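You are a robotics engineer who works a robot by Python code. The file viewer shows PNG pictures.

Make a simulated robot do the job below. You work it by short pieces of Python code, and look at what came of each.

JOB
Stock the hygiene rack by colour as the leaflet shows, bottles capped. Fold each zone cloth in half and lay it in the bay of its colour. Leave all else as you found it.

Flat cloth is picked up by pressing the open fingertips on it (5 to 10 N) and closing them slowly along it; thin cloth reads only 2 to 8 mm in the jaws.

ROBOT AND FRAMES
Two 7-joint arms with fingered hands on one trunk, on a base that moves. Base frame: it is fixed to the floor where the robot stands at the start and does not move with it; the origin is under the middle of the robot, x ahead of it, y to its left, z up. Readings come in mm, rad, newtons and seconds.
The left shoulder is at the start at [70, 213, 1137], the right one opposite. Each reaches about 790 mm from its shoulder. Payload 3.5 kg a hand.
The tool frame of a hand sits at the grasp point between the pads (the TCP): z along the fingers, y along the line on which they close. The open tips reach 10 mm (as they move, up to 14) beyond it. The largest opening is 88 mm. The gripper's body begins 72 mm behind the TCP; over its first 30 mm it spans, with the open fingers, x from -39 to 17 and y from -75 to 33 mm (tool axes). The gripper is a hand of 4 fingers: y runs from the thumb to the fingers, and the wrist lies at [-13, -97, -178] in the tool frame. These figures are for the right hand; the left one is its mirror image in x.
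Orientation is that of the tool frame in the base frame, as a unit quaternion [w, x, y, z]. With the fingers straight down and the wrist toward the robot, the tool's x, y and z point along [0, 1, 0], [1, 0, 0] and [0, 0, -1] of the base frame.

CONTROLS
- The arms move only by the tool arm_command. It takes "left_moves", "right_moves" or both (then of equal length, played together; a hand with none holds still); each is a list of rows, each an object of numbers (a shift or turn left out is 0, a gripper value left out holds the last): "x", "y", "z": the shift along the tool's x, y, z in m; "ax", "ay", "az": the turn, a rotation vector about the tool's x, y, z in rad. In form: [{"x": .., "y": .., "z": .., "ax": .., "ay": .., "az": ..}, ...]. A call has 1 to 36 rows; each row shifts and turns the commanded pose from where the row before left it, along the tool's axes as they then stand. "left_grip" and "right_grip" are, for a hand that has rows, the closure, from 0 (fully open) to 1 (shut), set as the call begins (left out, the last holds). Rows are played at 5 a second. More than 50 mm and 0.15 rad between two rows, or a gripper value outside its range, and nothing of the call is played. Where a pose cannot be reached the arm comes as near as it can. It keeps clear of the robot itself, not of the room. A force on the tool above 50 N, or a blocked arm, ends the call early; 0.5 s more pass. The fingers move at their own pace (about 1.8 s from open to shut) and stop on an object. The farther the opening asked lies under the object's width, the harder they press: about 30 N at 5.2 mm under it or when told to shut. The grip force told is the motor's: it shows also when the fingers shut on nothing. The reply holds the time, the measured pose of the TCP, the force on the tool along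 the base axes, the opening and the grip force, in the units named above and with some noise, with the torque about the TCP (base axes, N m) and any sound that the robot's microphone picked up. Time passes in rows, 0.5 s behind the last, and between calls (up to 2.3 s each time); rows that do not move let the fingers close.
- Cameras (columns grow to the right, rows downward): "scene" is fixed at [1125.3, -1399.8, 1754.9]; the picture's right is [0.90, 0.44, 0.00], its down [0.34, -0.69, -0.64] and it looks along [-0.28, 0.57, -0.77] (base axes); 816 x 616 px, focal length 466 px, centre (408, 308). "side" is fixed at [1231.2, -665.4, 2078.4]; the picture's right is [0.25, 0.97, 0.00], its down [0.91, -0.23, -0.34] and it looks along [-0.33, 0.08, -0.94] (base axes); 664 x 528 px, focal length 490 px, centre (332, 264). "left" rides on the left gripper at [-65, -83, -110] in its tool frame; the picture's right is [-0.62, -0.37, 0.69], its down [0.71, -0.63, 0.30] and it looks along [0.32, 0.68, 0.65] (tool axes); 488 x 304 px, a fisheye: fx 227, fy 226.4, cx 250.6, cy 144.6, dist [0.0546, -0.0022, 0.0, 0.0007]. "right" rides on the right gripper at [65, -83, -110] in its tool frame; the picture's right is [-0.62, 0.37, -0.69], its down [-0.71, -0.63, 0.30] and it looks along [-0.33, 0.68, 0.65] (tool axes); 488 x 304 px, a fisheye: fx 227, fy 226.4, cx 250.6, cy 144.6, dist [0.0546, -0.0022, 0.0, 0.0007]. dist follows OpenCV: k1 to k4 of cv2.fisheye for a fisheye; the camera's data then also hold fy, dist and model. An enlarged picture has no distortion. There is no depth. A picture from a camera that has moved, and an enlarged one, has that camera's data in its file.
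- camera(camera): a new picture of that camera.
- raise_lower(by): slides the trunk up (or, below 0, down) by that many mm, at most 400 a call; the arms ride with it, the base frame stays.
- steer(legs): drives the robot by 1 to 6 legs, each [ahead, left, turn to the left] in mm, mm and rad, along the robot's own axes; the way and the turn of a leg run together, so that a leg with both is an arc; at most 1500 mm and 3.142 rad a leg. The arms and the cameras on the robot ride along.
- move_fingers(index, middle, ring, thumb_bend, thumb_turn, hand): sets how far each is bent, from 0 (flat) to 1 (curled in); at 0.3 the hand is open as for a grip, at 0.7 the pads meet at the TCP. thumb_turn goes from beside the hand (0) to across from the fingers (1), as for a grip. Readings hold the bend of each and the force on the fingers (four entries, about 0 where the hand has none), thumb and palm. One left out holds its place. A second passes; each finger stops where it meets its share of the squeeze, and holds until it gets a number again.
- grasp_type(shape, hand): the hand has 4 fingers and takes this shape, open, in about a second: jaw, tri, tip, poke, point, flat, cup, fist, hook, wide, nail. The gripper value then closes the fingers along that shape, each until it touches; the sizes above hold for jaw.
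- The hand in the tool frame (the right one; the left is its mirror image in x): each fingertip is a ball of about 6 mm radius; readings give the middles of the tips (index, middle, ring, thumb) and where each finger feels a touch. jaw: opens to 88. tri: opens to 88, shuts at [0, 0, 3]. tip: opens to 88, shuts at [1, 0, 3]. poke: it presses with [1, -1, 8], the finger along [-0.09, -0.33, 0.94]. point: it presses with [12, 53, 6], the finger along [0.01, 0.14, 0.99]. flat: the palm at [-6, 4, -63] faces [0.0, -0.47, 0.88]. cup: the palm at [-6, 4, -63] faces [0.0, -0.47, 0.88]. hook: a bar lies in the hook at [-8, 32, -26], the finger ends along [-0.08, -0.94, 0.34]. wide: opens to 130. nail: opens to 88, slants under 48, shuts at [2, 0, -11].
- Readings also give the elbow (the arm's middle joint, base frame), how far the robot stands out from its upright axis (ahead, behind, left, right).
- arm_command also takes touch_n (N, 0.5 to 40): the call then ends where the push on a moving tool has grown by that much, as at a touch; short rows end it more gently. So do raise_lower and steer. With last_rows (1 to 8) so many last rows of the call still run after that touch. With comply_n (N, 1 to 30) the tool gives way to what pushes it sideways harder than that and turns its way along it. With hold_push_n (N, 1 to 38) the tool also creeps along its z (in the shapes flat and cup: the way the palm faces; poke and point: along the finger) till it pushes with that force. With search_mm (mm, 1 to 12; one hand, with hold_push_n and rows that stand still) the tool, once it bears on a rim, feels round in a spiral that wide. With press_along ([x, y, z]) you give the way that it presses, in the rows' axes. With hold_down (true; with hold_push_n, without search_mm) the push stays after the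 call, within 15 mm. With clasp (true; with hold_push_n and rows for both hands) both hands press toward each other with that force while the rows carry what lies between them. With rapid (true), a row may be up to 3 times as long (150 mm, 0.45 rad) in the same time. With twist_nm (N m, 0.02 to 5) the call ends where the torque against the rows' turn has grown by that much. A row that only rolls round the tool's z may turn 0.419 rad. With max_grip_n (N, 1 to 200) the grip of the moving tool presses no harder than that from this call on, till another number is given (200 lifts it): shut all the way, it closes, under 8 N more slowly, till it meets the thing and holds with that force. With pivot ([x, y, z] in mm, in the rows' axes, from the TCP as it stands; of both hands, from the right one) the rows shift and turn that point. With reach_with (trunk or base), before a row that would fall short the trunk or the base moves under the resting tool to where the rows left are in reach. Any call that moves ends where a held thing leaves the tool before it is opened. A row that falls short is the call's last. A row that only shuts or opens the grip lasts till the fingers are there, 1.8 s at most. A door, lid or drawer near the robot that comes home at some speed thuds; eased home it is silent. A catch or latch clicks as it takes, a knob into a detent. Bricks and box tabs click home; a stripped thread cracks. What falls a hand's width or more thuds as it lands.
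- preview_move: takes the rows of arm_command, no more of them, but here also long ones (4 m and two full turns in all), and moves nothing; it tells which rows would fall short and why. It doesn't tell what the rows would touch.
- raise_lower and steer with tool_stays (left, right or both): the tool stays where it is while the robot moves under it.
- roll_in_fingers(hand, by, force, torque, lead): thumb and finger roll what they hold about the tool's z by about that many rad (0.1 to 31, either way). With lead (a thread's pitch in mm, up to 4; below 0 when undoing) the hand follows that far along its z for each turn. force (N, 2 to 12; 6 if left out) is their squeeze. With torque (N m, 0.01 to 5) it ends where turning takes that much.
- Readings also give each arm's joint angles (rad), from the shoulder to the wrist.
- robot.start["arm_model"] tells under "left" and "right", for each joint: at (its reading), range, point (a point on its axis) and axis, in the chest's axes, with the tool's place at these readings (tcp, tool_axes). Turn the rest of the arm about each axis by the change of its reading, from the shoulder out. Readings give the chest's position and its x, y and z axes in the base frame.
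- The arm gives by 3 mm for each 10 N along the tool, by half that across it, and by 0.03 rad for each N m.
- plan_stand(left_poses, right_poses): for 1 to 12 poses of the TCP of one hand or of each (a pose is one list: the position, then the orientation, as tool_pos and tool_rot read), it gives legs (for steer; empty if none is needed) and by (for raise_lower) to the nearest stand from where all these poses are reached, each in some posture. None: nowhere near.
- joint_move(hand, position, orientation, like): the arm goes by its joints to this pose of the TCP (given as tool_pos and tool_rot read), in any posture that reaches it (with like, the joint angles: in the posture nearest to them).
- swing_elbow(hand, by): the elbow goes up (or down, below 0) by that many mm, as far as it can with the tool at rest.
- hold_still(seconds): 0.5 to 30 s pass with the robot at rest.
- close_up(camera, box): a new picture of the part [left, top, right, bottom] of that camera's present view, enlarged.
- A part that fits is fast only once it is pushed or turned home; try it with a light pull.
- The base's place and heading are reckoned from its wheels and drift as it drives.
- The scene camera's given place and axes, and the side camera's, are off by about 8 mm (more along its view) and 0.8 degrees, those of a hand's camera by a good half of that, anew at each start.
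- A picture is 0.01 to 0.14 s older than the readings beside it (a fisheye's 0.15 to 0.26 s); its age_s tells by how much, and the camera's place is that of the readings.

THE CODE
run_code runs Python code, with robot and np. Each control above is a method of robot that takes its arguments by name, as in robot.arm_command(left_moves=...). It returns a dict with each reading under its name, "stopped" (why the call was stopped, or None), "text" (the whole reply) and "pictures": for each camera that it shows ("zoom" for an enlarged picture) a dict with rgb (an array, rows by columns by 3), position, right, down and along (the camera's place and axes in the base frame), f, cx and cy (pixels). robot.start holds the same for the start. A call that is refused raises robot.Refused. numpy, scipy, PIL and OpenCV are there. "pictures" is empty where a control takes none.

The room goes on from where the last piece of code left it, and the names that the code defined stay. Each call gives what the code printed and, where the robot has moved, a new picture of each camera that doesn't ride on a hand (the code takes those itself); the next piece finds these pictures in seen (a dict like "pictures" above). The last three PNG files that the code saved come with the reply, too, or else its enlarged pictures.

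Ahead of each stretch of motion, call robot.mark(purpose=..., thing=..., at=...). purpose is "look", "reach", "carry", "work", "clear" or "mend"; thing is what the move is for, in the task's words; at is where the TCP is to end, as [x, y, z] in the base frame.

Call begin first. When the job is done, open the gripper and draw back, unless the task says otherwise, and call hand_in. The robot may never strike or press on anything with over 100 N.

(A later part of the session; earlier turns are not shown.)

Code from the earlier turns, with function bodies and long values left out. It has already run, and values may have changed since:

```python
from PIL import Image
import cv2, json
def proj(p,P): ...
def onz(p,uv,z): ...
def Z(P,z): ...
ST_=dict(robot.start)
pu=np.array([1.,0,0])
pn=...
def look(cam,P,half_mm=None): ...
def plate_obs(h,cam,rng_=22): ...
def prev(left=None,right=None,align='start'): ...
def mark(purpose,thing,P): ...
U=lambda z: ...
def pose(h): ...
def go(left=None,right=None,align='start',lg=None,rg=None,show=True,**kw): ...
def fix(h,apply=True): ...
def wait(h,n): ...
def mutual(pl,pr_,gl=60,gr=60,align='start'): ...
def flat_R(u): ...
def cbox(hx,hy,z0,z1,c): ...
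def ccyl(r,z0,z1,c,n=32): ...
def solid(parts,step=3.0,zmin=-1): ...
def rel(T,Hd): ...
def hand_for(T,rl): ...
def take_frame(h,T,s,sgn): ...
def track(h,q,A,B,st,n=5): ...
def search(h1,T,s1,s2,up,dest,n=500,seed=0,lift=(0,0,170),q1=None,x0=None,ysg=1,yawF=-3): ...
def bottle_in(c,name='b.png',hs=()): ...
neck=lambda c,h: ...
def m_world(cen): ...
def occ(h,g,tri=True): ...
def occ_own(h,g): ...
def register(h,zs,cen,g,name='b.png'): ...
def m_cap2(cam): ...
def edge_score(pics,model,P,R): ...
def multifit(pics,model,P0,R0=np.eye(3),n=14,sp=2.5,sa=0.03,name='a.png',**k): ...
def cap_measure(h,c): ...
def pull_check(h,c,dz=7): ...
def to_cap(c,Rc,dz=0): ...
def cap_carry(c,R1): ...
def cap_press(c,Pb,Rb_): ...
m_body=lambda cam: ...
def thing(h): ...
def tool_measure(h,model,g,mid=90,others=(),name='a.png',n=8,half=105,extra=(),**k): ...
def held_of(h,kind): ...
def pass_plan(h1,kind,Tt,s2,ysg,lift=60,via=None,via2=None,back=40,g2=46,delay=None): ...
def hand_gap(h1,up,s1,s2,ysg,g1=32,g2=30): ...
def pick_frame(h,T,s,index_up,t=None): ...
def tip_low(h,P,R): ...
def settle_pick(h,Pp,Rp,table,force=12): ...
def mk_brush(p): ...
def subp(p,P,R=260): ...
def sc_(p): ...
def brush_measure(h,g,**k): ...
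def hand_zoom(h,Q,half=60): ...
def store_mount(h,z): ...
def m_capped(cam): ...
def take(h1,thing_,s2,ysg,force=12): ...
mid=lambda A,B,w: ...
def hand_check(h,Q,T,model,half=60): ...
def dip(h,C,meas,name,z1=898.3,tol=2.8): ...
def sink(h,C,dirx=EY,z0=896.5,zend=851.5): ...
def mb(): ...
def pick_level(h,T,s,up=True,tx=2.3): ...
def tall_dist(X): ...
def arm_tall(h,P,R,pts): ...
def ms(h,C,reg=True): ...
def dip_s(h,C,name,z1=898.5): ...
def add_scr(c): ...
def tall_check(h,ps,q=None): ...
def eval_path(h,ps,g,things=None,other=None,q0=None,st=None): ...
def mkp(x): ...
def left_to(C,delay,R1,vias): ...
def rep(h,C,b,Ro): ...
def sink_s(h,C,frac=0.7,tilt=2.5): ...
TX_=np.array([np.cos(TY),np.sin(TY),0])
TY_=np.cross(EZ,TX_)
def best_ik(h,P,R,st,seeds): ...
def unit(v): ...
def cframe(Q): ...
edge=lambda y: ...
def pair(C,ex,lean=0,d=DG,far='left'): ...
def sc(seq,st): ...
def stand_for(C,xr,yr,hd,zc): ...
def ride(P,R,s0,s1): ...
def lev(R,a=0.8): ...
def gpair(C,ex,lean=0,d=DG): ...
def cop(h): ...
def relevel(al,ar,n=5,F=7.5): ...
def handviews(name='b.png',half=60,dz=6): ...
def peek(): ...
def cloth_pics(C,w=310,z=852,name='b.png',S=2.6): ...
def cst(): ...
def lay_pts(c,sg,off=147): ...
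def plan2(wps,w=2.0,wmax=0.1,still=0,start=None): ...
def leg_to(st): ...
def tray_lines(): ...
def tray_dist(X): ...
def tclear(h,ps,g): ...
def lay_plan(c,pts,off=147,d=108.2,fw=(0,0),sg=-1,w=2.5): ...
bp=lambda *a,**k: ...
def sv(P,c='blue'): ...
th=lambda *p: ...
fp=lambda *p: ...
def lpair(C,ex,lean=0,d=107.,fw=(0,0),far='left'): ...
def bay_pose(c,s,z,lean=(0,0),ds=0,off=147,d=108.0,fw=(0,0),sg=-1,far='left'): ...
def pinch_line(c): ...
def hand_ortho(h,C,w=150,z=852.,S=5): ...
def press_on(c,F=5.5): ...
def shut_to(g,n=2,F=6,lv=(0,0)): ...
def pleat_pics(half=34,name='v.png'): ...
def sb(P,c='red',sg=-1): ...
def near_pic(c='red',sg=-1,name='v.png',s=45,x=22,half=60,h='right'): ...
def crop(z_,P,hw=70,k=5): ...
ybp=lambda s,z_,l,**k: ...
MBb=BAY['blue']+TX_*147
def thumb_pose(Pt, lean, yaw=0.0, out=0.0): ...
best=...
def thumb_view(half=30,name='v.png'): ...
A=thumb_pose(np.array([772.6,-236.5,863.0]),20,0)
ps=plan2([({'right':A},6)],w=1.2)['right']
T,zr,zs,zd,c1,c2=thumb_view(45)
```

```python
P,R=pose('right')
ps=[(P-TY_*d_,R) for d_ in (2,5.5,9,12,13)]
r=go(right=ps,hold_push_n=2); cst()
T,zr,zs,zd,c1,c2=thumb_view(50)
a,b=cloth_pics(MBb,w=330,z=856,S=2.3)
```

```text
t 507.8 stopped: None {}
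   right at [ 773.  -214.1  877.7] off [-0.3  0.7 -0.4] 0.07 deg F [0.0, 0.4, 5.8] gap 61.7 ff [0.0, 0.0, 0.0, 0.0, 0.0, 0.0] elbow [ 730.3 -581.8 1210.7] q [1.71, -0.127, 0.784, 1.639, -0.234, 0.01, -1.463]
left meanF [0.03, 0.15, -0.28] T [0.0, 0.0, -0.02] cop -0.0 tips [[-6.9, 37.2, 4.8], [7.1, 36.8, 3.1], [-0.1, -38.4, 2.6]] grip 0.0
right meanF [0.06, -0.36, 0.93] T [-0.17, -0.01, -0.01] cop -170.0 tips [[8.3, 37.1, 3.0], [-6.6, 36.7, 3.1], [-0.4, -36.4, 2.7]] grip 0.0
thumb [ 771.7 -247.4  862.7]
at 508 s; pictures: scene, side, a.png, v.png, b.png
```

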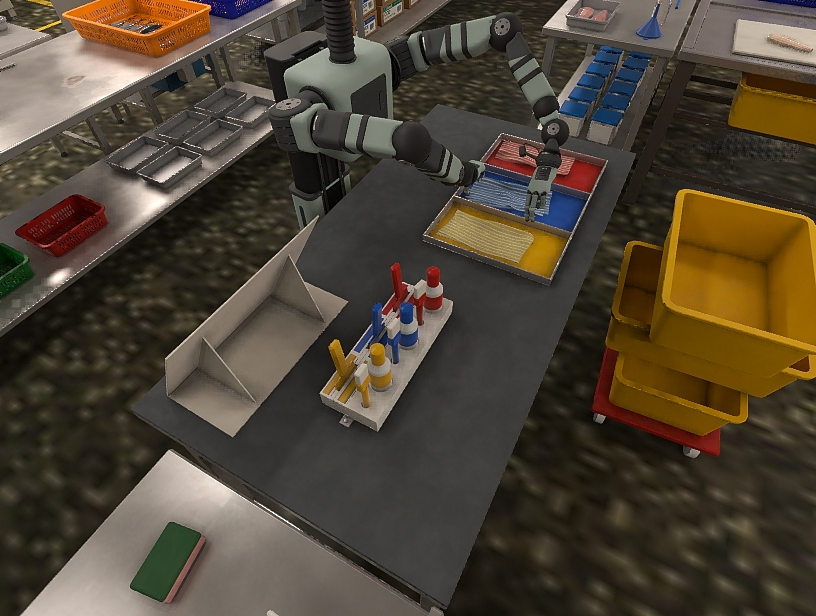

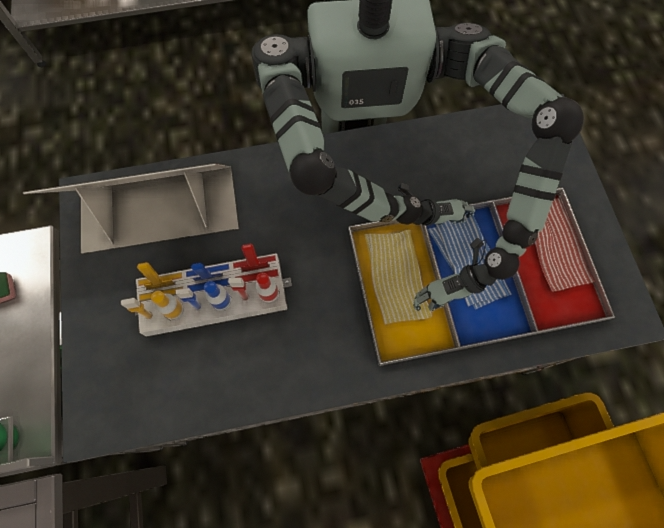

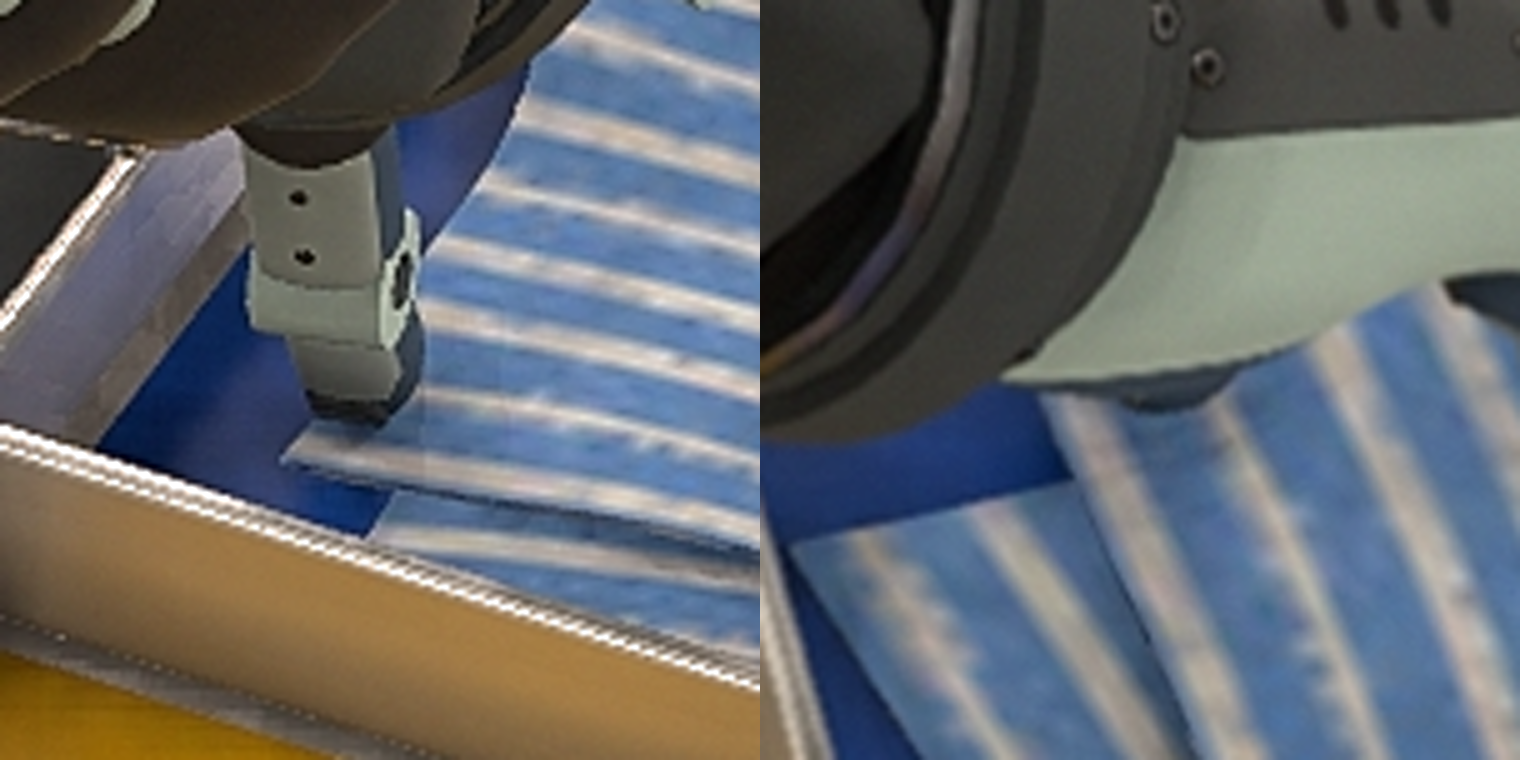

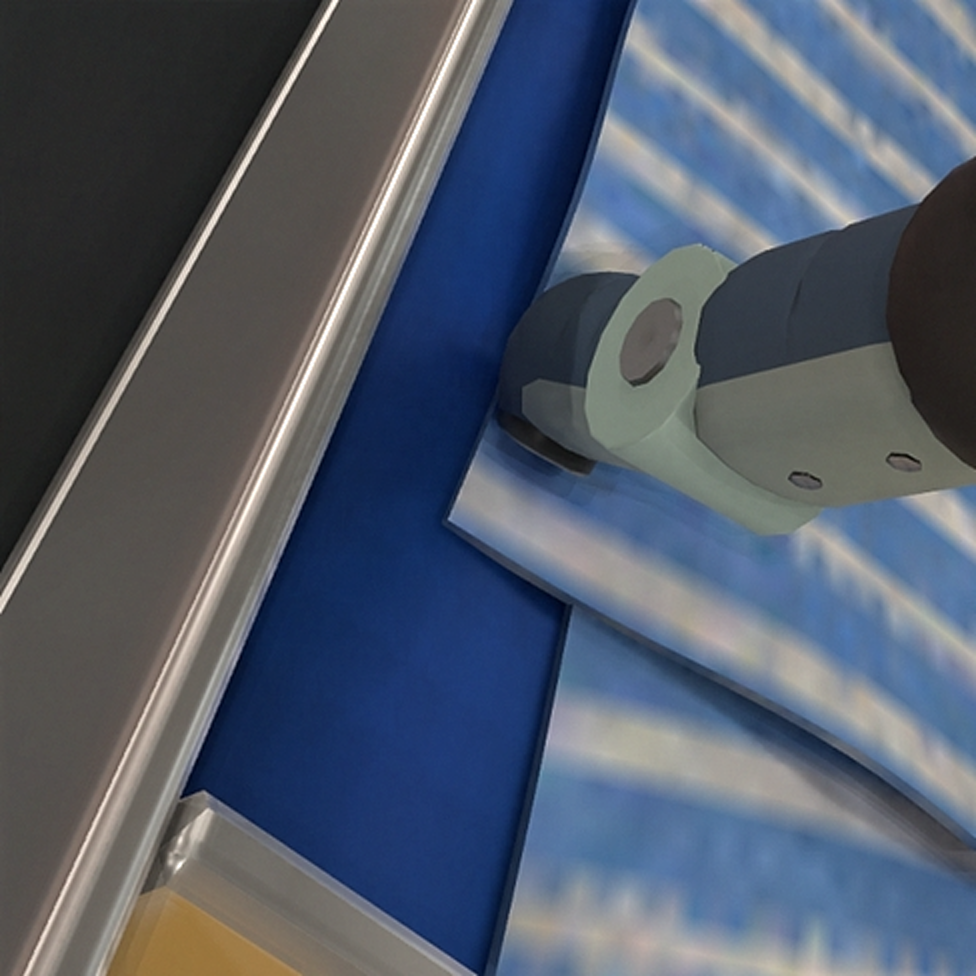

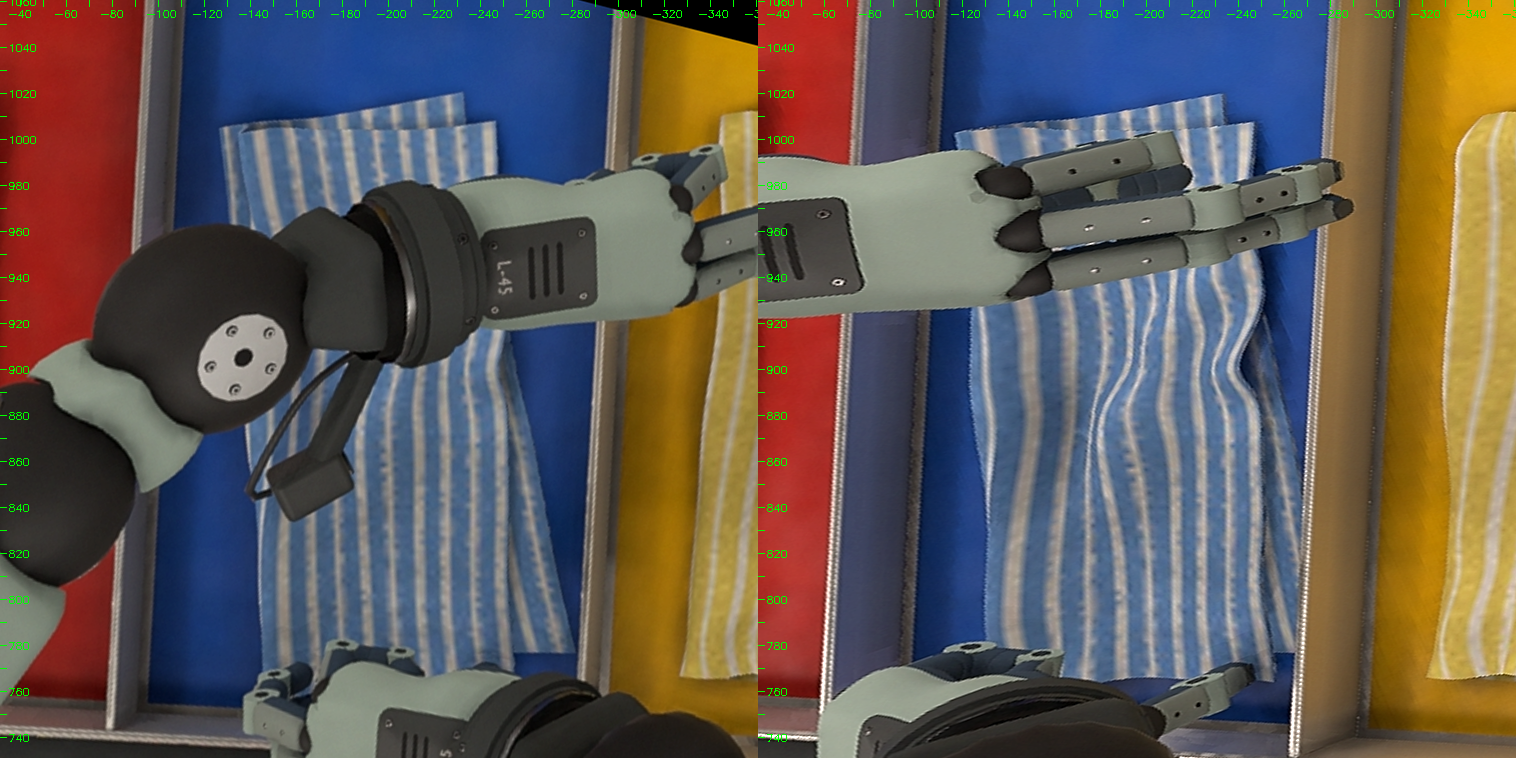

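```python
P,R=pose('right')
ps=[(P-TY_*d_+U(0.6),R) for d_ in (0,2,5,8,11,13,13)]
mark('mend','blue cloth',ps[-1][0])
r=go(right=ps,hold_push_n=1.5); cst()
T,zr,zs,zd,c1,c2=thumb_view(50)
a,b=cloth_pics(MBb,w=330,z=856,S=2.3)
```

```text
t 509.5 stopped: None {}
   right at [ 772.2 -226.9  877.8] off [-0.1  0.2 -0.5] 0.08 deg F [0.1, 0.7, 3.6] gap 63.7 ff [0.0, 0.0, 0.1, 0.0, 0.1, 0.0] elbow [ 726.6 -589.1 1211.7] q [1.724, -0.094, 0.766, 1.677, -0.251, 0.012, -1.48]
left meanF [0.03, 0.15, -0.28] T [-0.03, -0.03, 0.04] cop 30.0 tips [[-6.9, 37.2, 4.8], [7.1, 36.8, 3.1], [-0.1, -38.4, 2.6]] grip 0.0
right meanF [0.06, -0.36, 0.93] T [-0.11, 0.02, -0.04] cop -110.0 tips [[8.3, 37.1, 3.0], [-6.6, 36.7, 3.1], [0.6, -37.1, 2.9]] grip 0.1
thumb [ 769.9 -260.7  862.3]
at 509 s; pictures: scene, side, a.png, v.png, b.png
```

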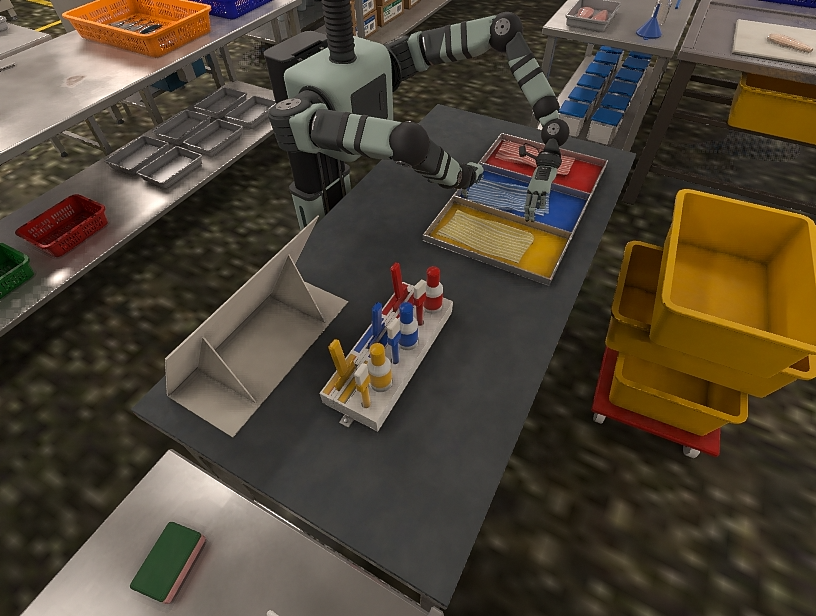

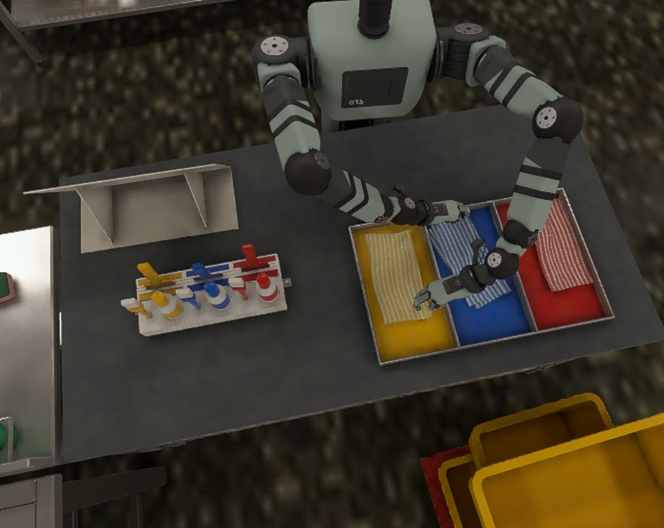

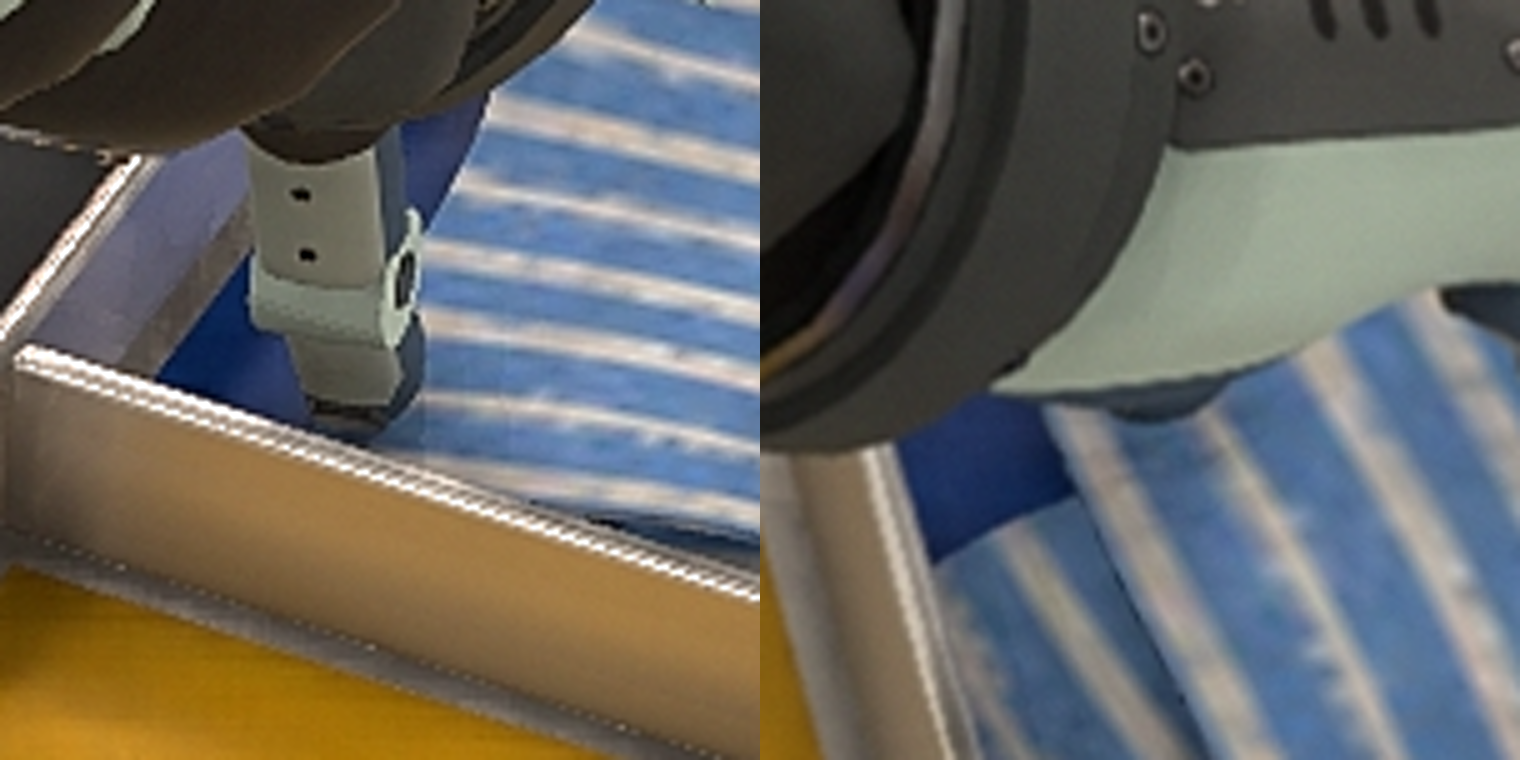

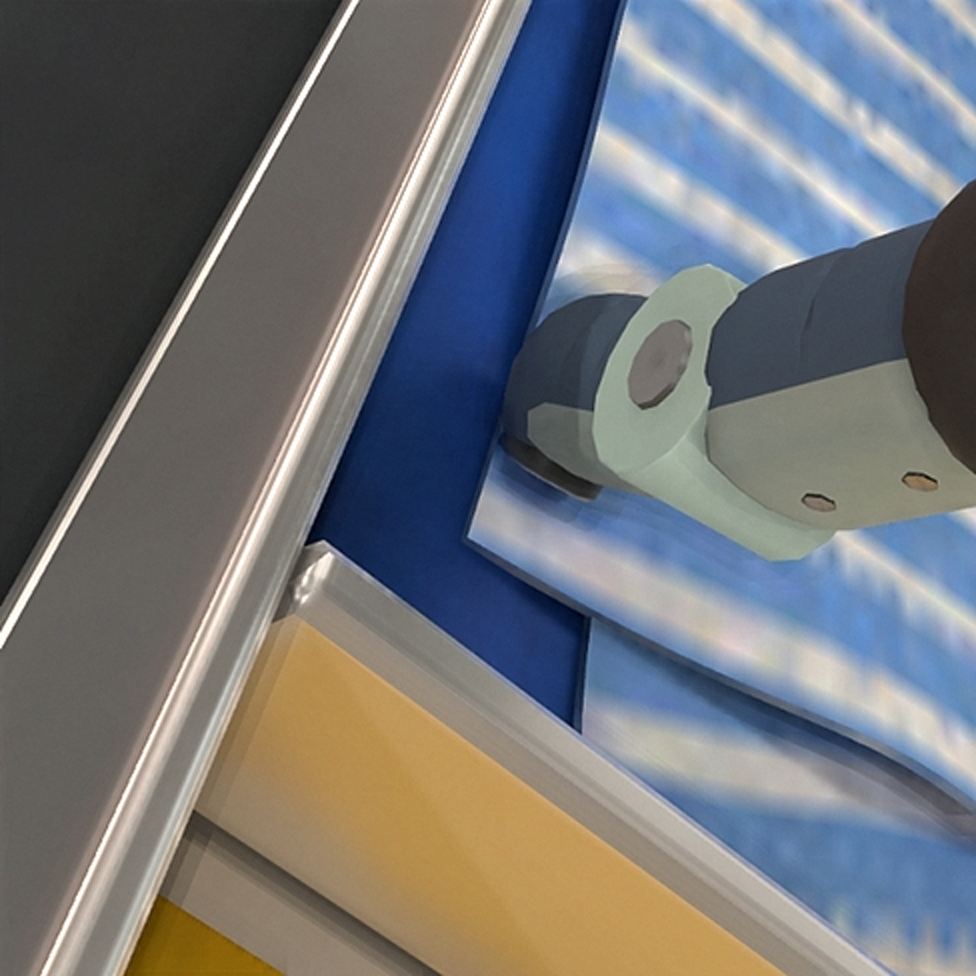

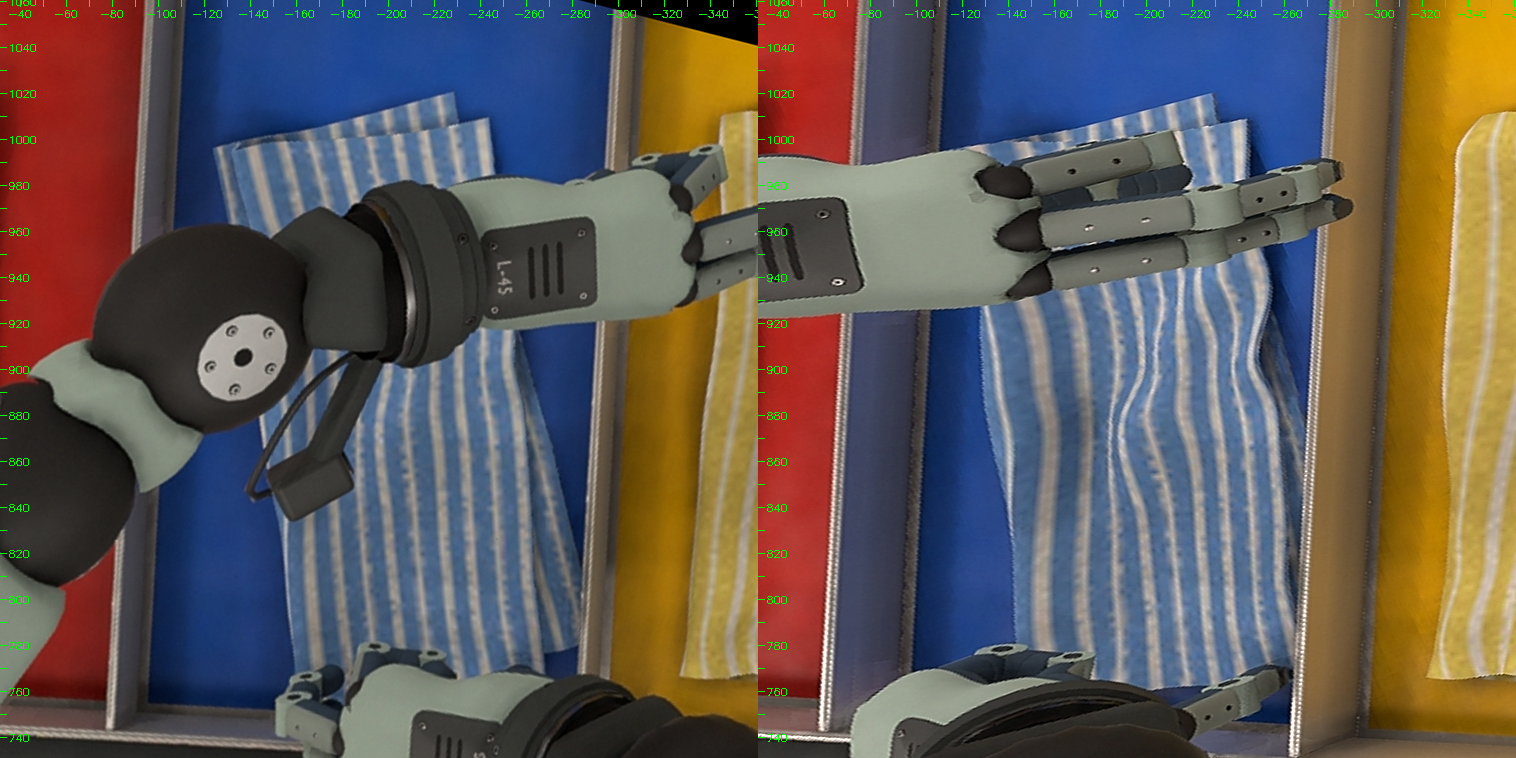

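```python
P,R=pose('right')
ps=[(P-TY_*d_+U(0.5),R) for d_ in (0,2,5,8,11,13,13)]
print(tclear('right',ps,63))
mark('mend','blue cloth',ps[-1][0])
r=go(right=ps,hold_push_n=1.2); cst()
T,zr,zs,zd,c1,c2=thumb_view(50)
a,b=cloth_pics(MBb,w=330,z=856,S=2.3)
zl=hand_zoom('left',np.array([800.,-275,858]),60); Image.fromarray(cv2.resize(np.clip(zl['rgb']*1.4,0,255).astype(np.uint8),None,fx=2,fy=2,interpolation=cv2.INTER_CUBIC)).save('v.png')
```

```text
(-1.3, 857.4)
t 511.4 stopped: None {}
   right at [ 771.9 -240.2  877.1] off [ 0.4 -0.3 -1.2] 0.26 deg F [0.2, 1.8, 2.1] gap 60.4 ff [0.1, 0.0, 0.1, 0.0, 0.7, 0.1] elbow [ 729.7 -600.5 1217.9] q [1.735, -0.063, 0.749, 1.709, -0.265, 0.01, -1.497]
left meanF [0.03, 0.15, -0.28] T [0.02, -0.02, -0.02] cop -20.0 tips [[-6.9, 37.2, 4.8], [7.1, 36.8, 3.1], [-0.1, -38.4, 2.6]] grip 0.0
right meanF [0.06, -0.36, 0.93] T [-0.06, 0.02, 0.03] cop -60.0 tips [[8.3, 37.1, 3.0], [-6.6, 36.7, 3.1], [0.1, -37.3, 1.8]] grip 0.0
thumb [ 770.1 -274.6  862.7]
at 511 s; pictures: scene, side, a.png, b.png, v.png
```

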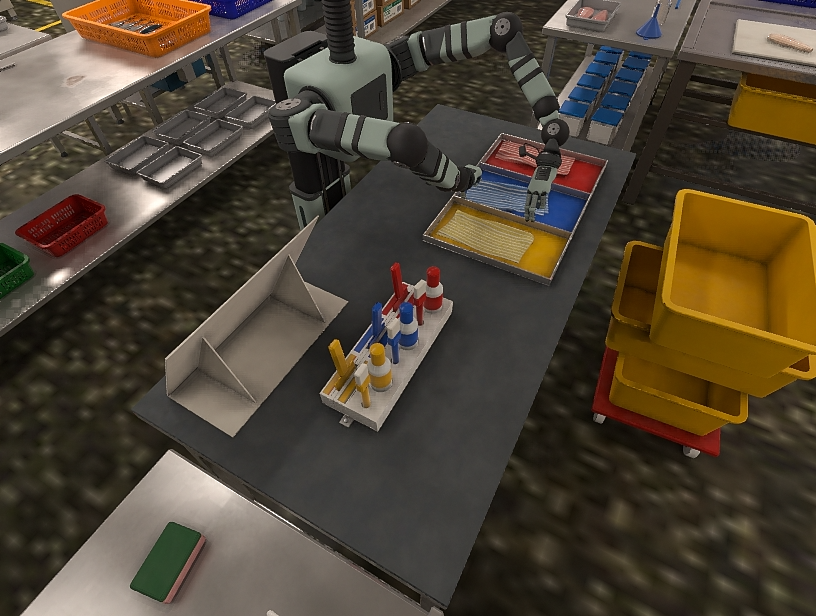

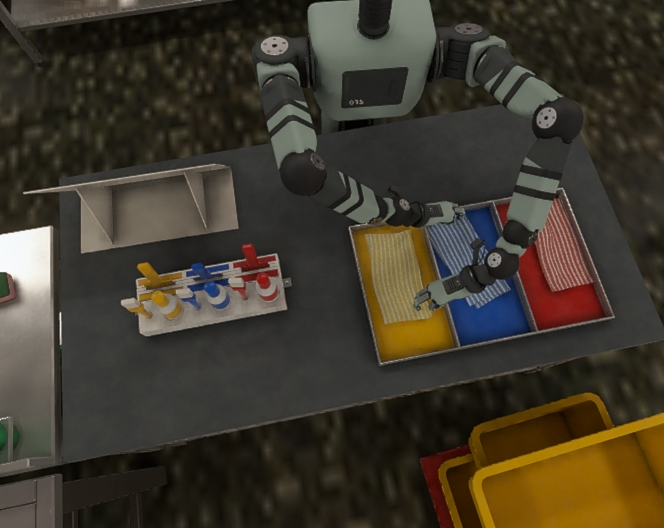

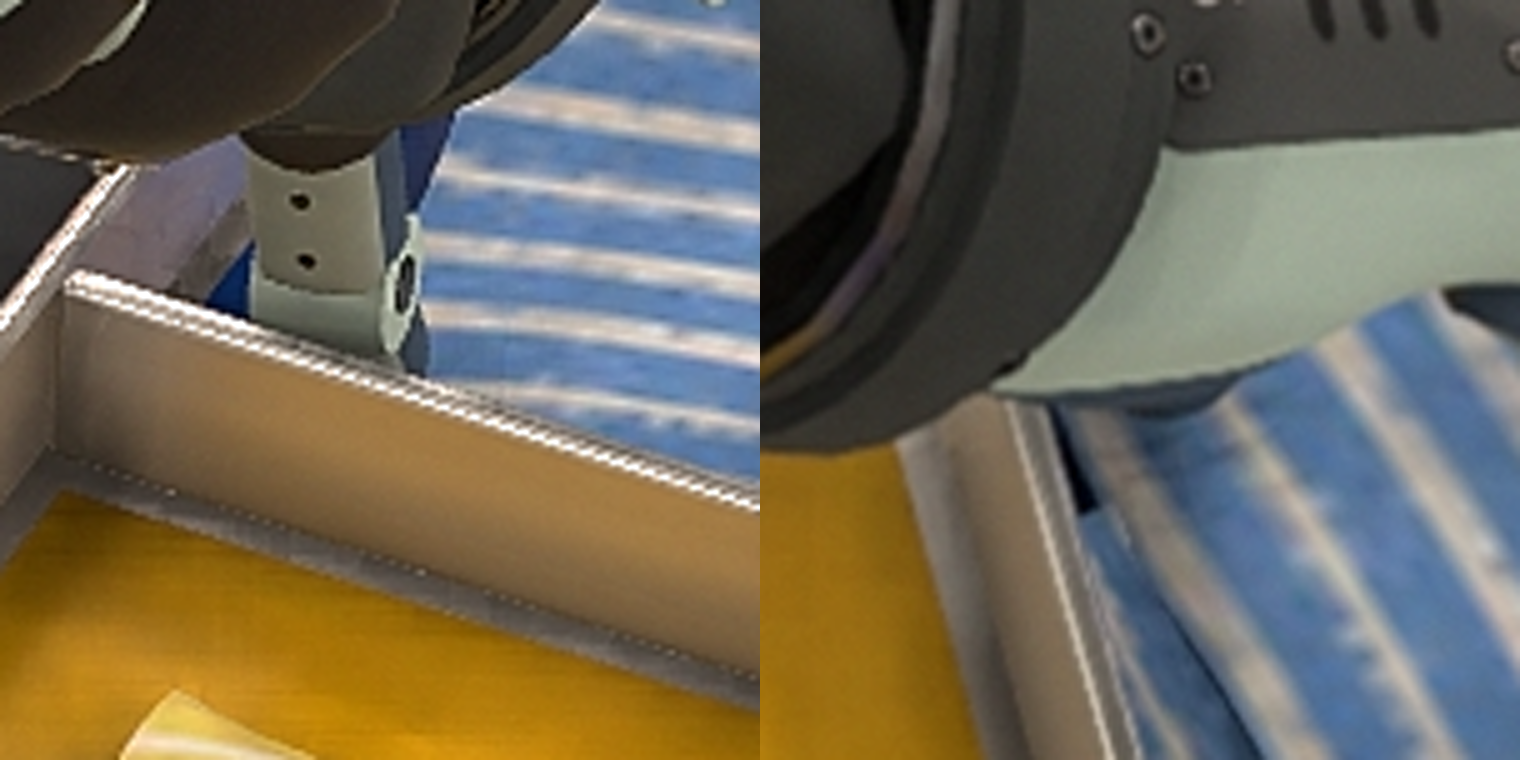

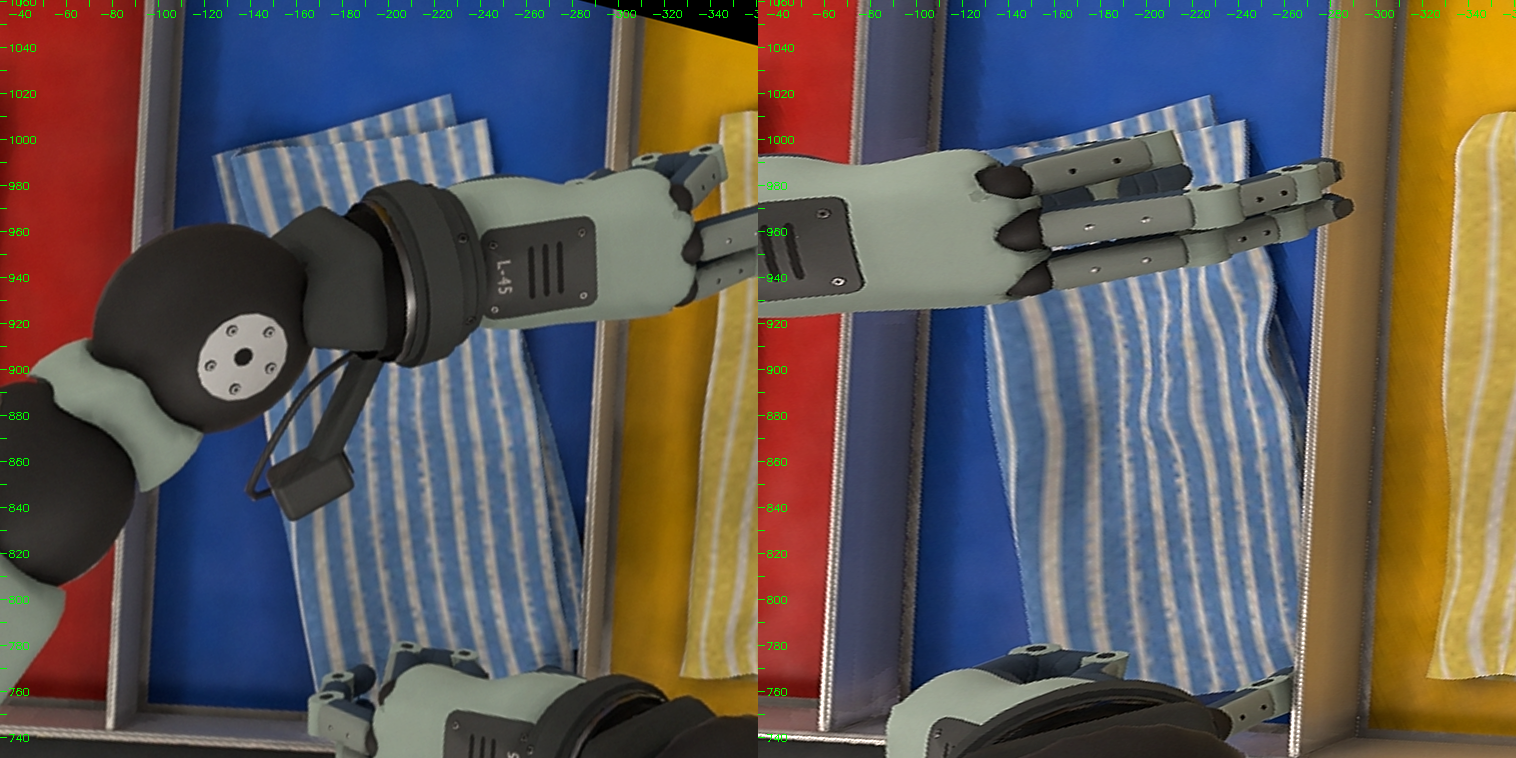

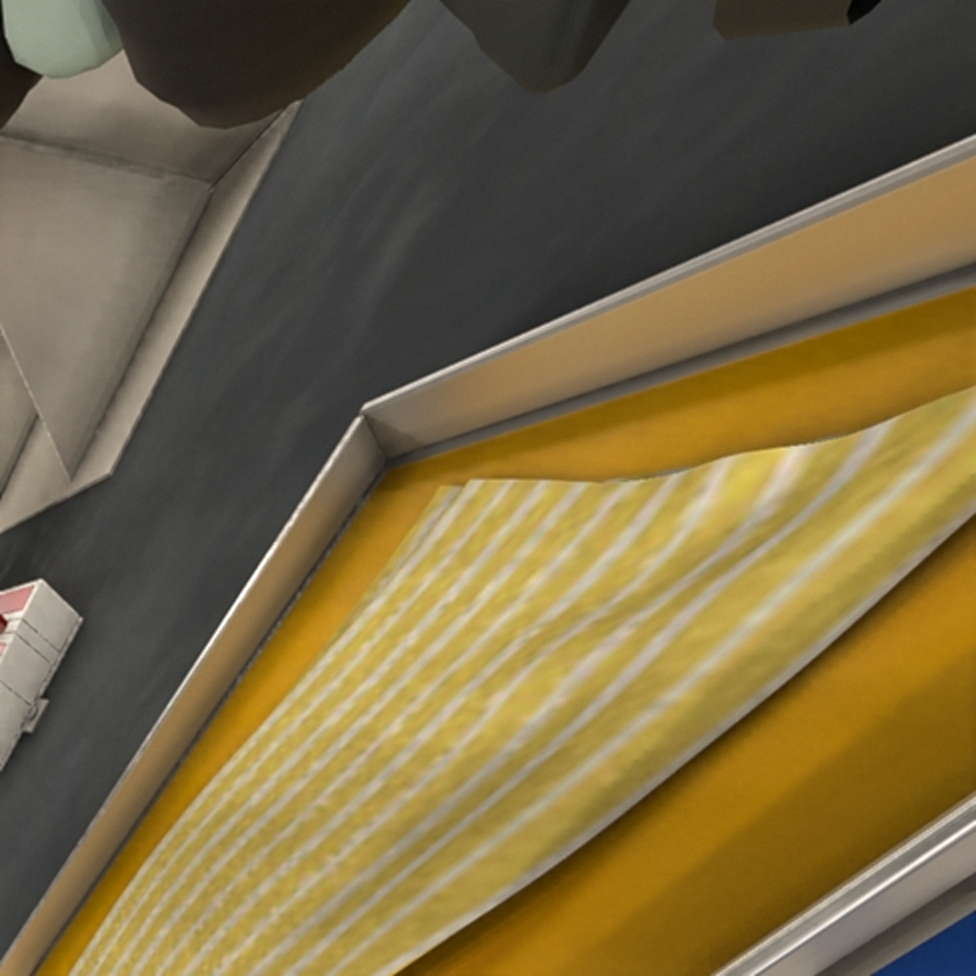

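```python
P,R=pose('right')
ps=[(P+U(4)+TY_*0.5,R),(P+U(9)+TY_*6,R),(P+U(10)+TY_*14+TX_*0.5,R),(P+U(10)+TY_*16+TX_*0.5,R)]
mark('mend','blue cloth',ps[-1][0]); r=go(right=ps)
T,zr,zs,zd,c1,c2=thumb_view(55)
a,b=cloth_pics(MBb,w=330,z=856,S=2.3)
```

```text
t 513.0 stopped: None {}
   right at [ 773.1 -224.   886.5] off [-0.5  0.8 -1.8] 0.07 deg F [-0.2, 0.0, -0.5] gap 61.4 ff [0.0, 0.1, 0.1, 0.0, 0.0, 0.0] elbow [ 730.3 -586.7 1222.2] q [1.749, -0.101, 0.777, 1.682, -0.243, 0.01, -1.456]
thumb [ 771.1 -259.   871.9]
at 513 s; pictures: scene, side, a.png, v.png, b.png
```

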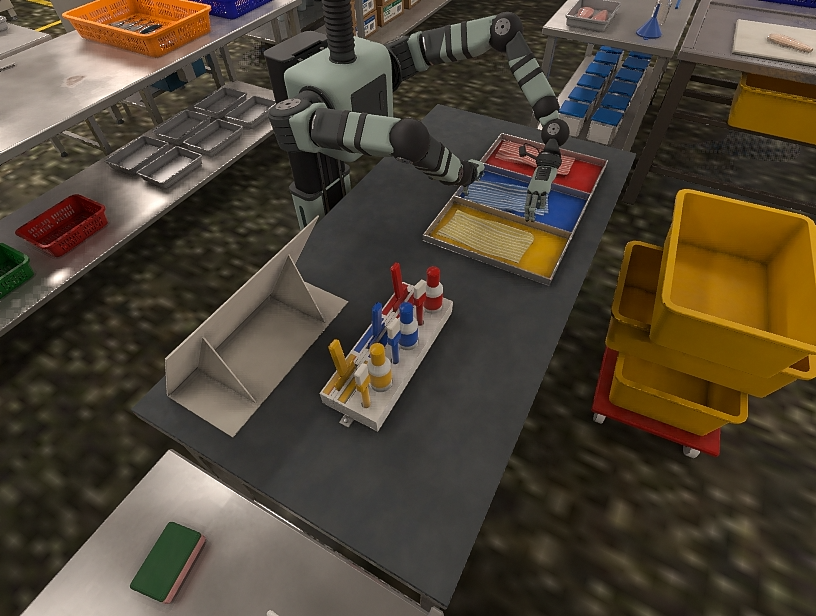

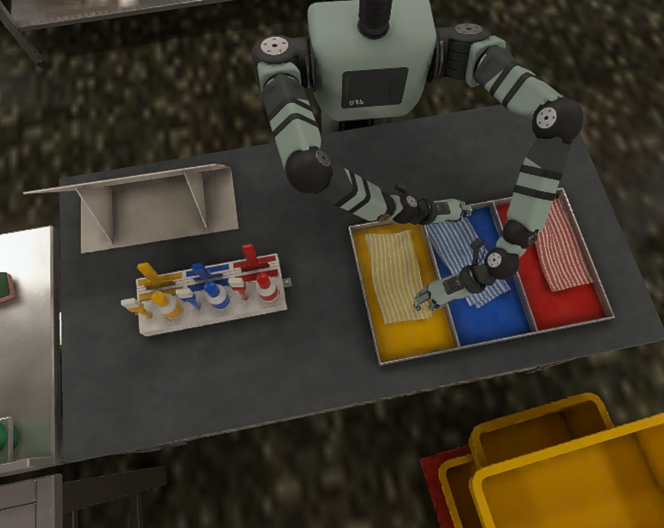

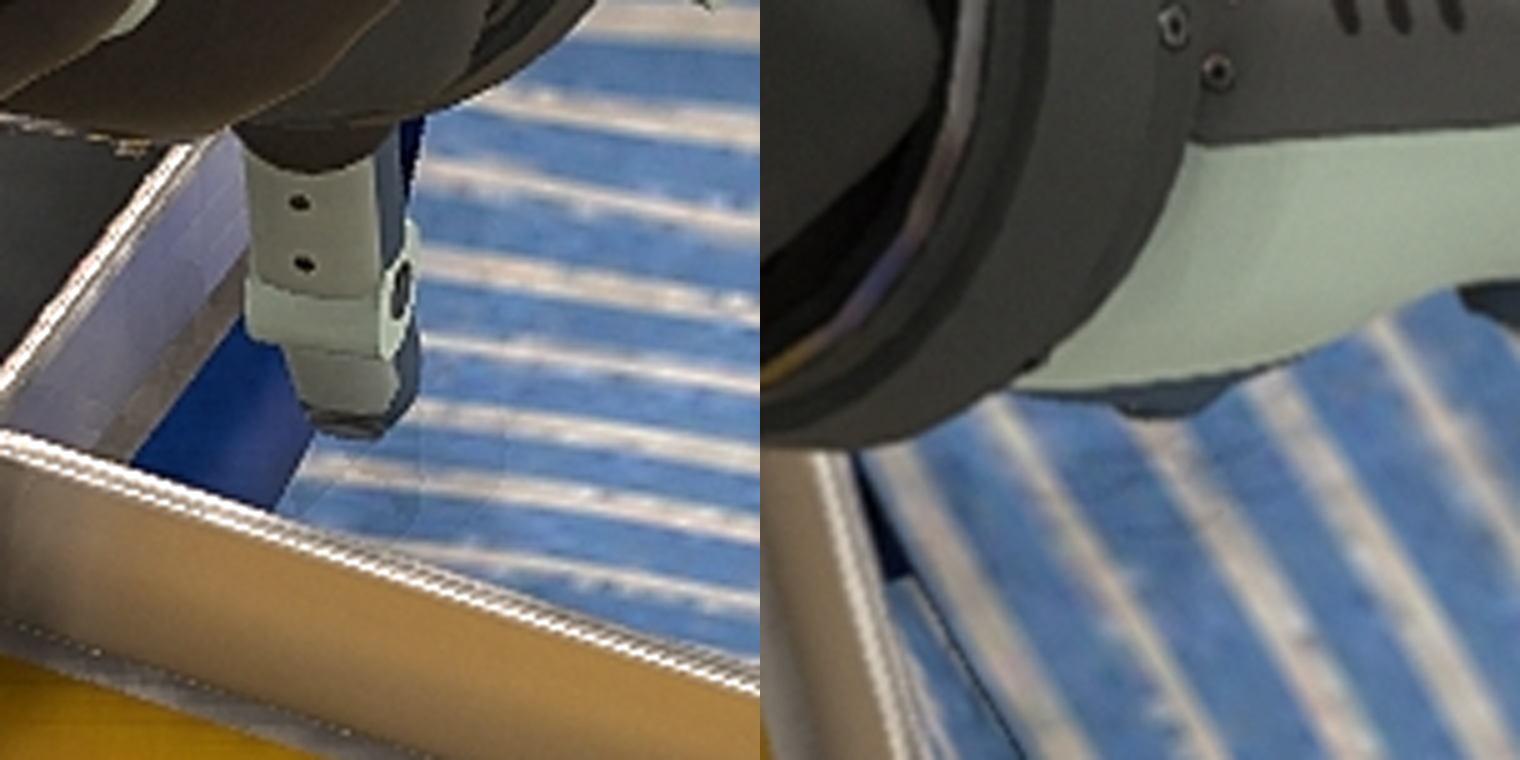

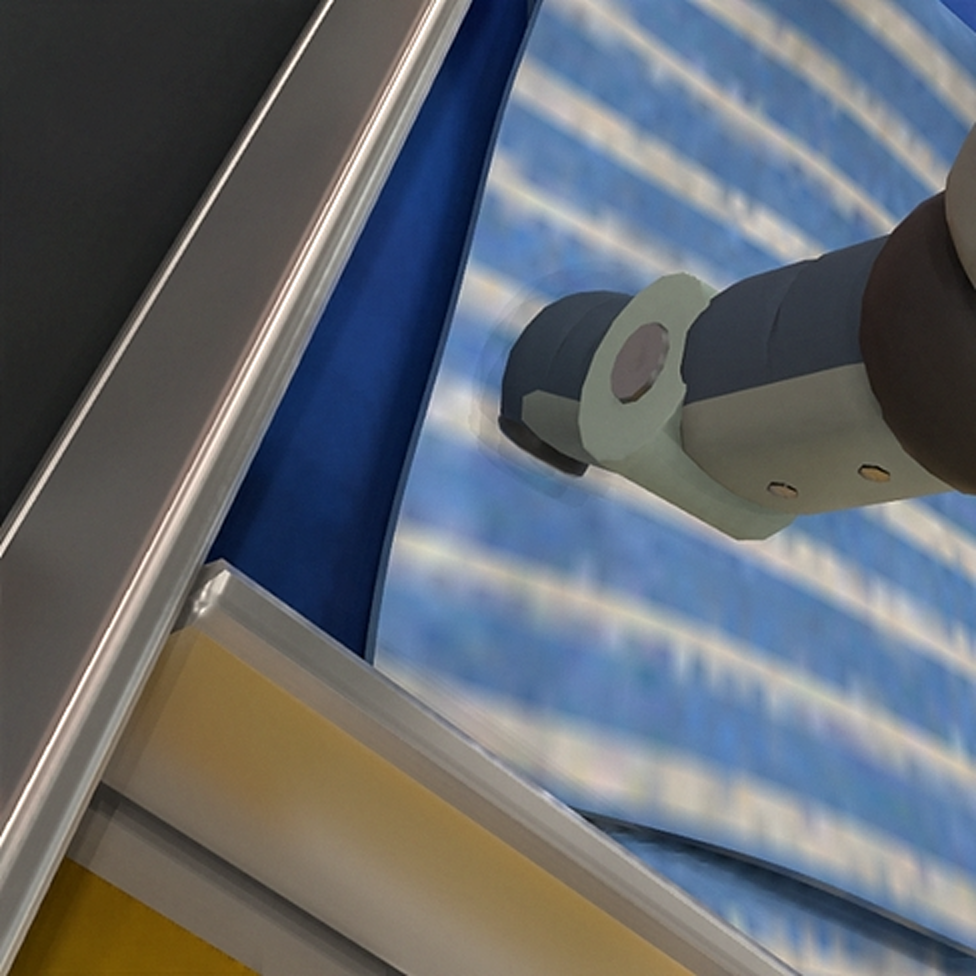

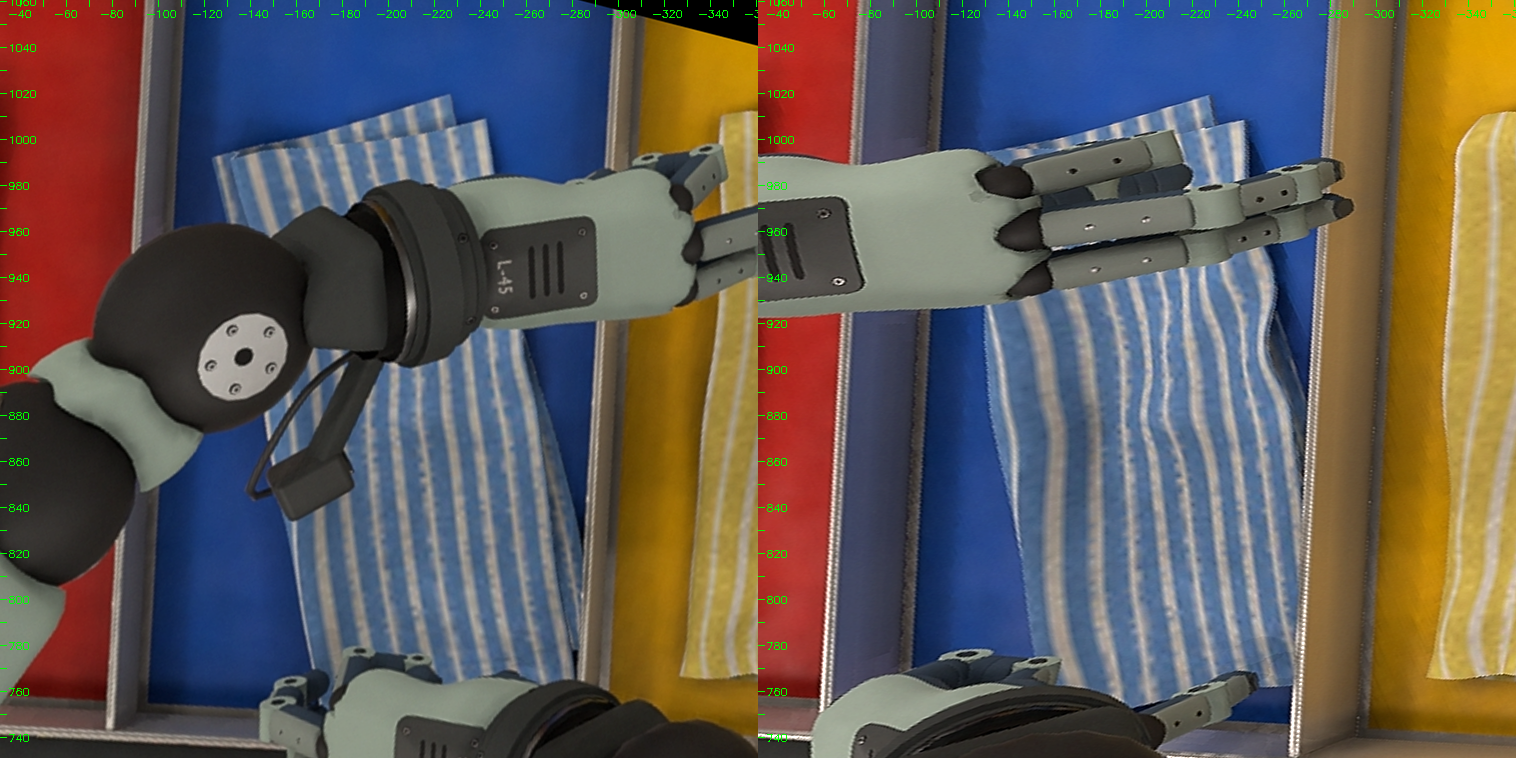

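```python
TH=np.array(ST_['right_fingertips'][3])
A0=thumb_pose(np.array([792.,-232,872.]),22,0); A=thumb_pose(np.array([794.,-230,866.0]),22,0)
dv=np.array([10.,41,0])
ps=plan2([({'right':A0},14),({'right':A},6)],w=1.5)['right']
drag=[(A[0]+dv*f_-U(2),A[1]) for f_ in np.linspace(0,1,8)]
e=eval_path('right',ps+drag,62); print(e['q2'],e['e'],tclear('right',ps+drag,62)); mutual([pose('left')],ps+drag); prev(right=ps+drag)
```

```text
-0.2674119324161024 0.1047167391800281 (19.6, 858.0)
hand to hand (61, 13)
preview: every row is in reach
right
at 513 s; pictures: scene, side
```

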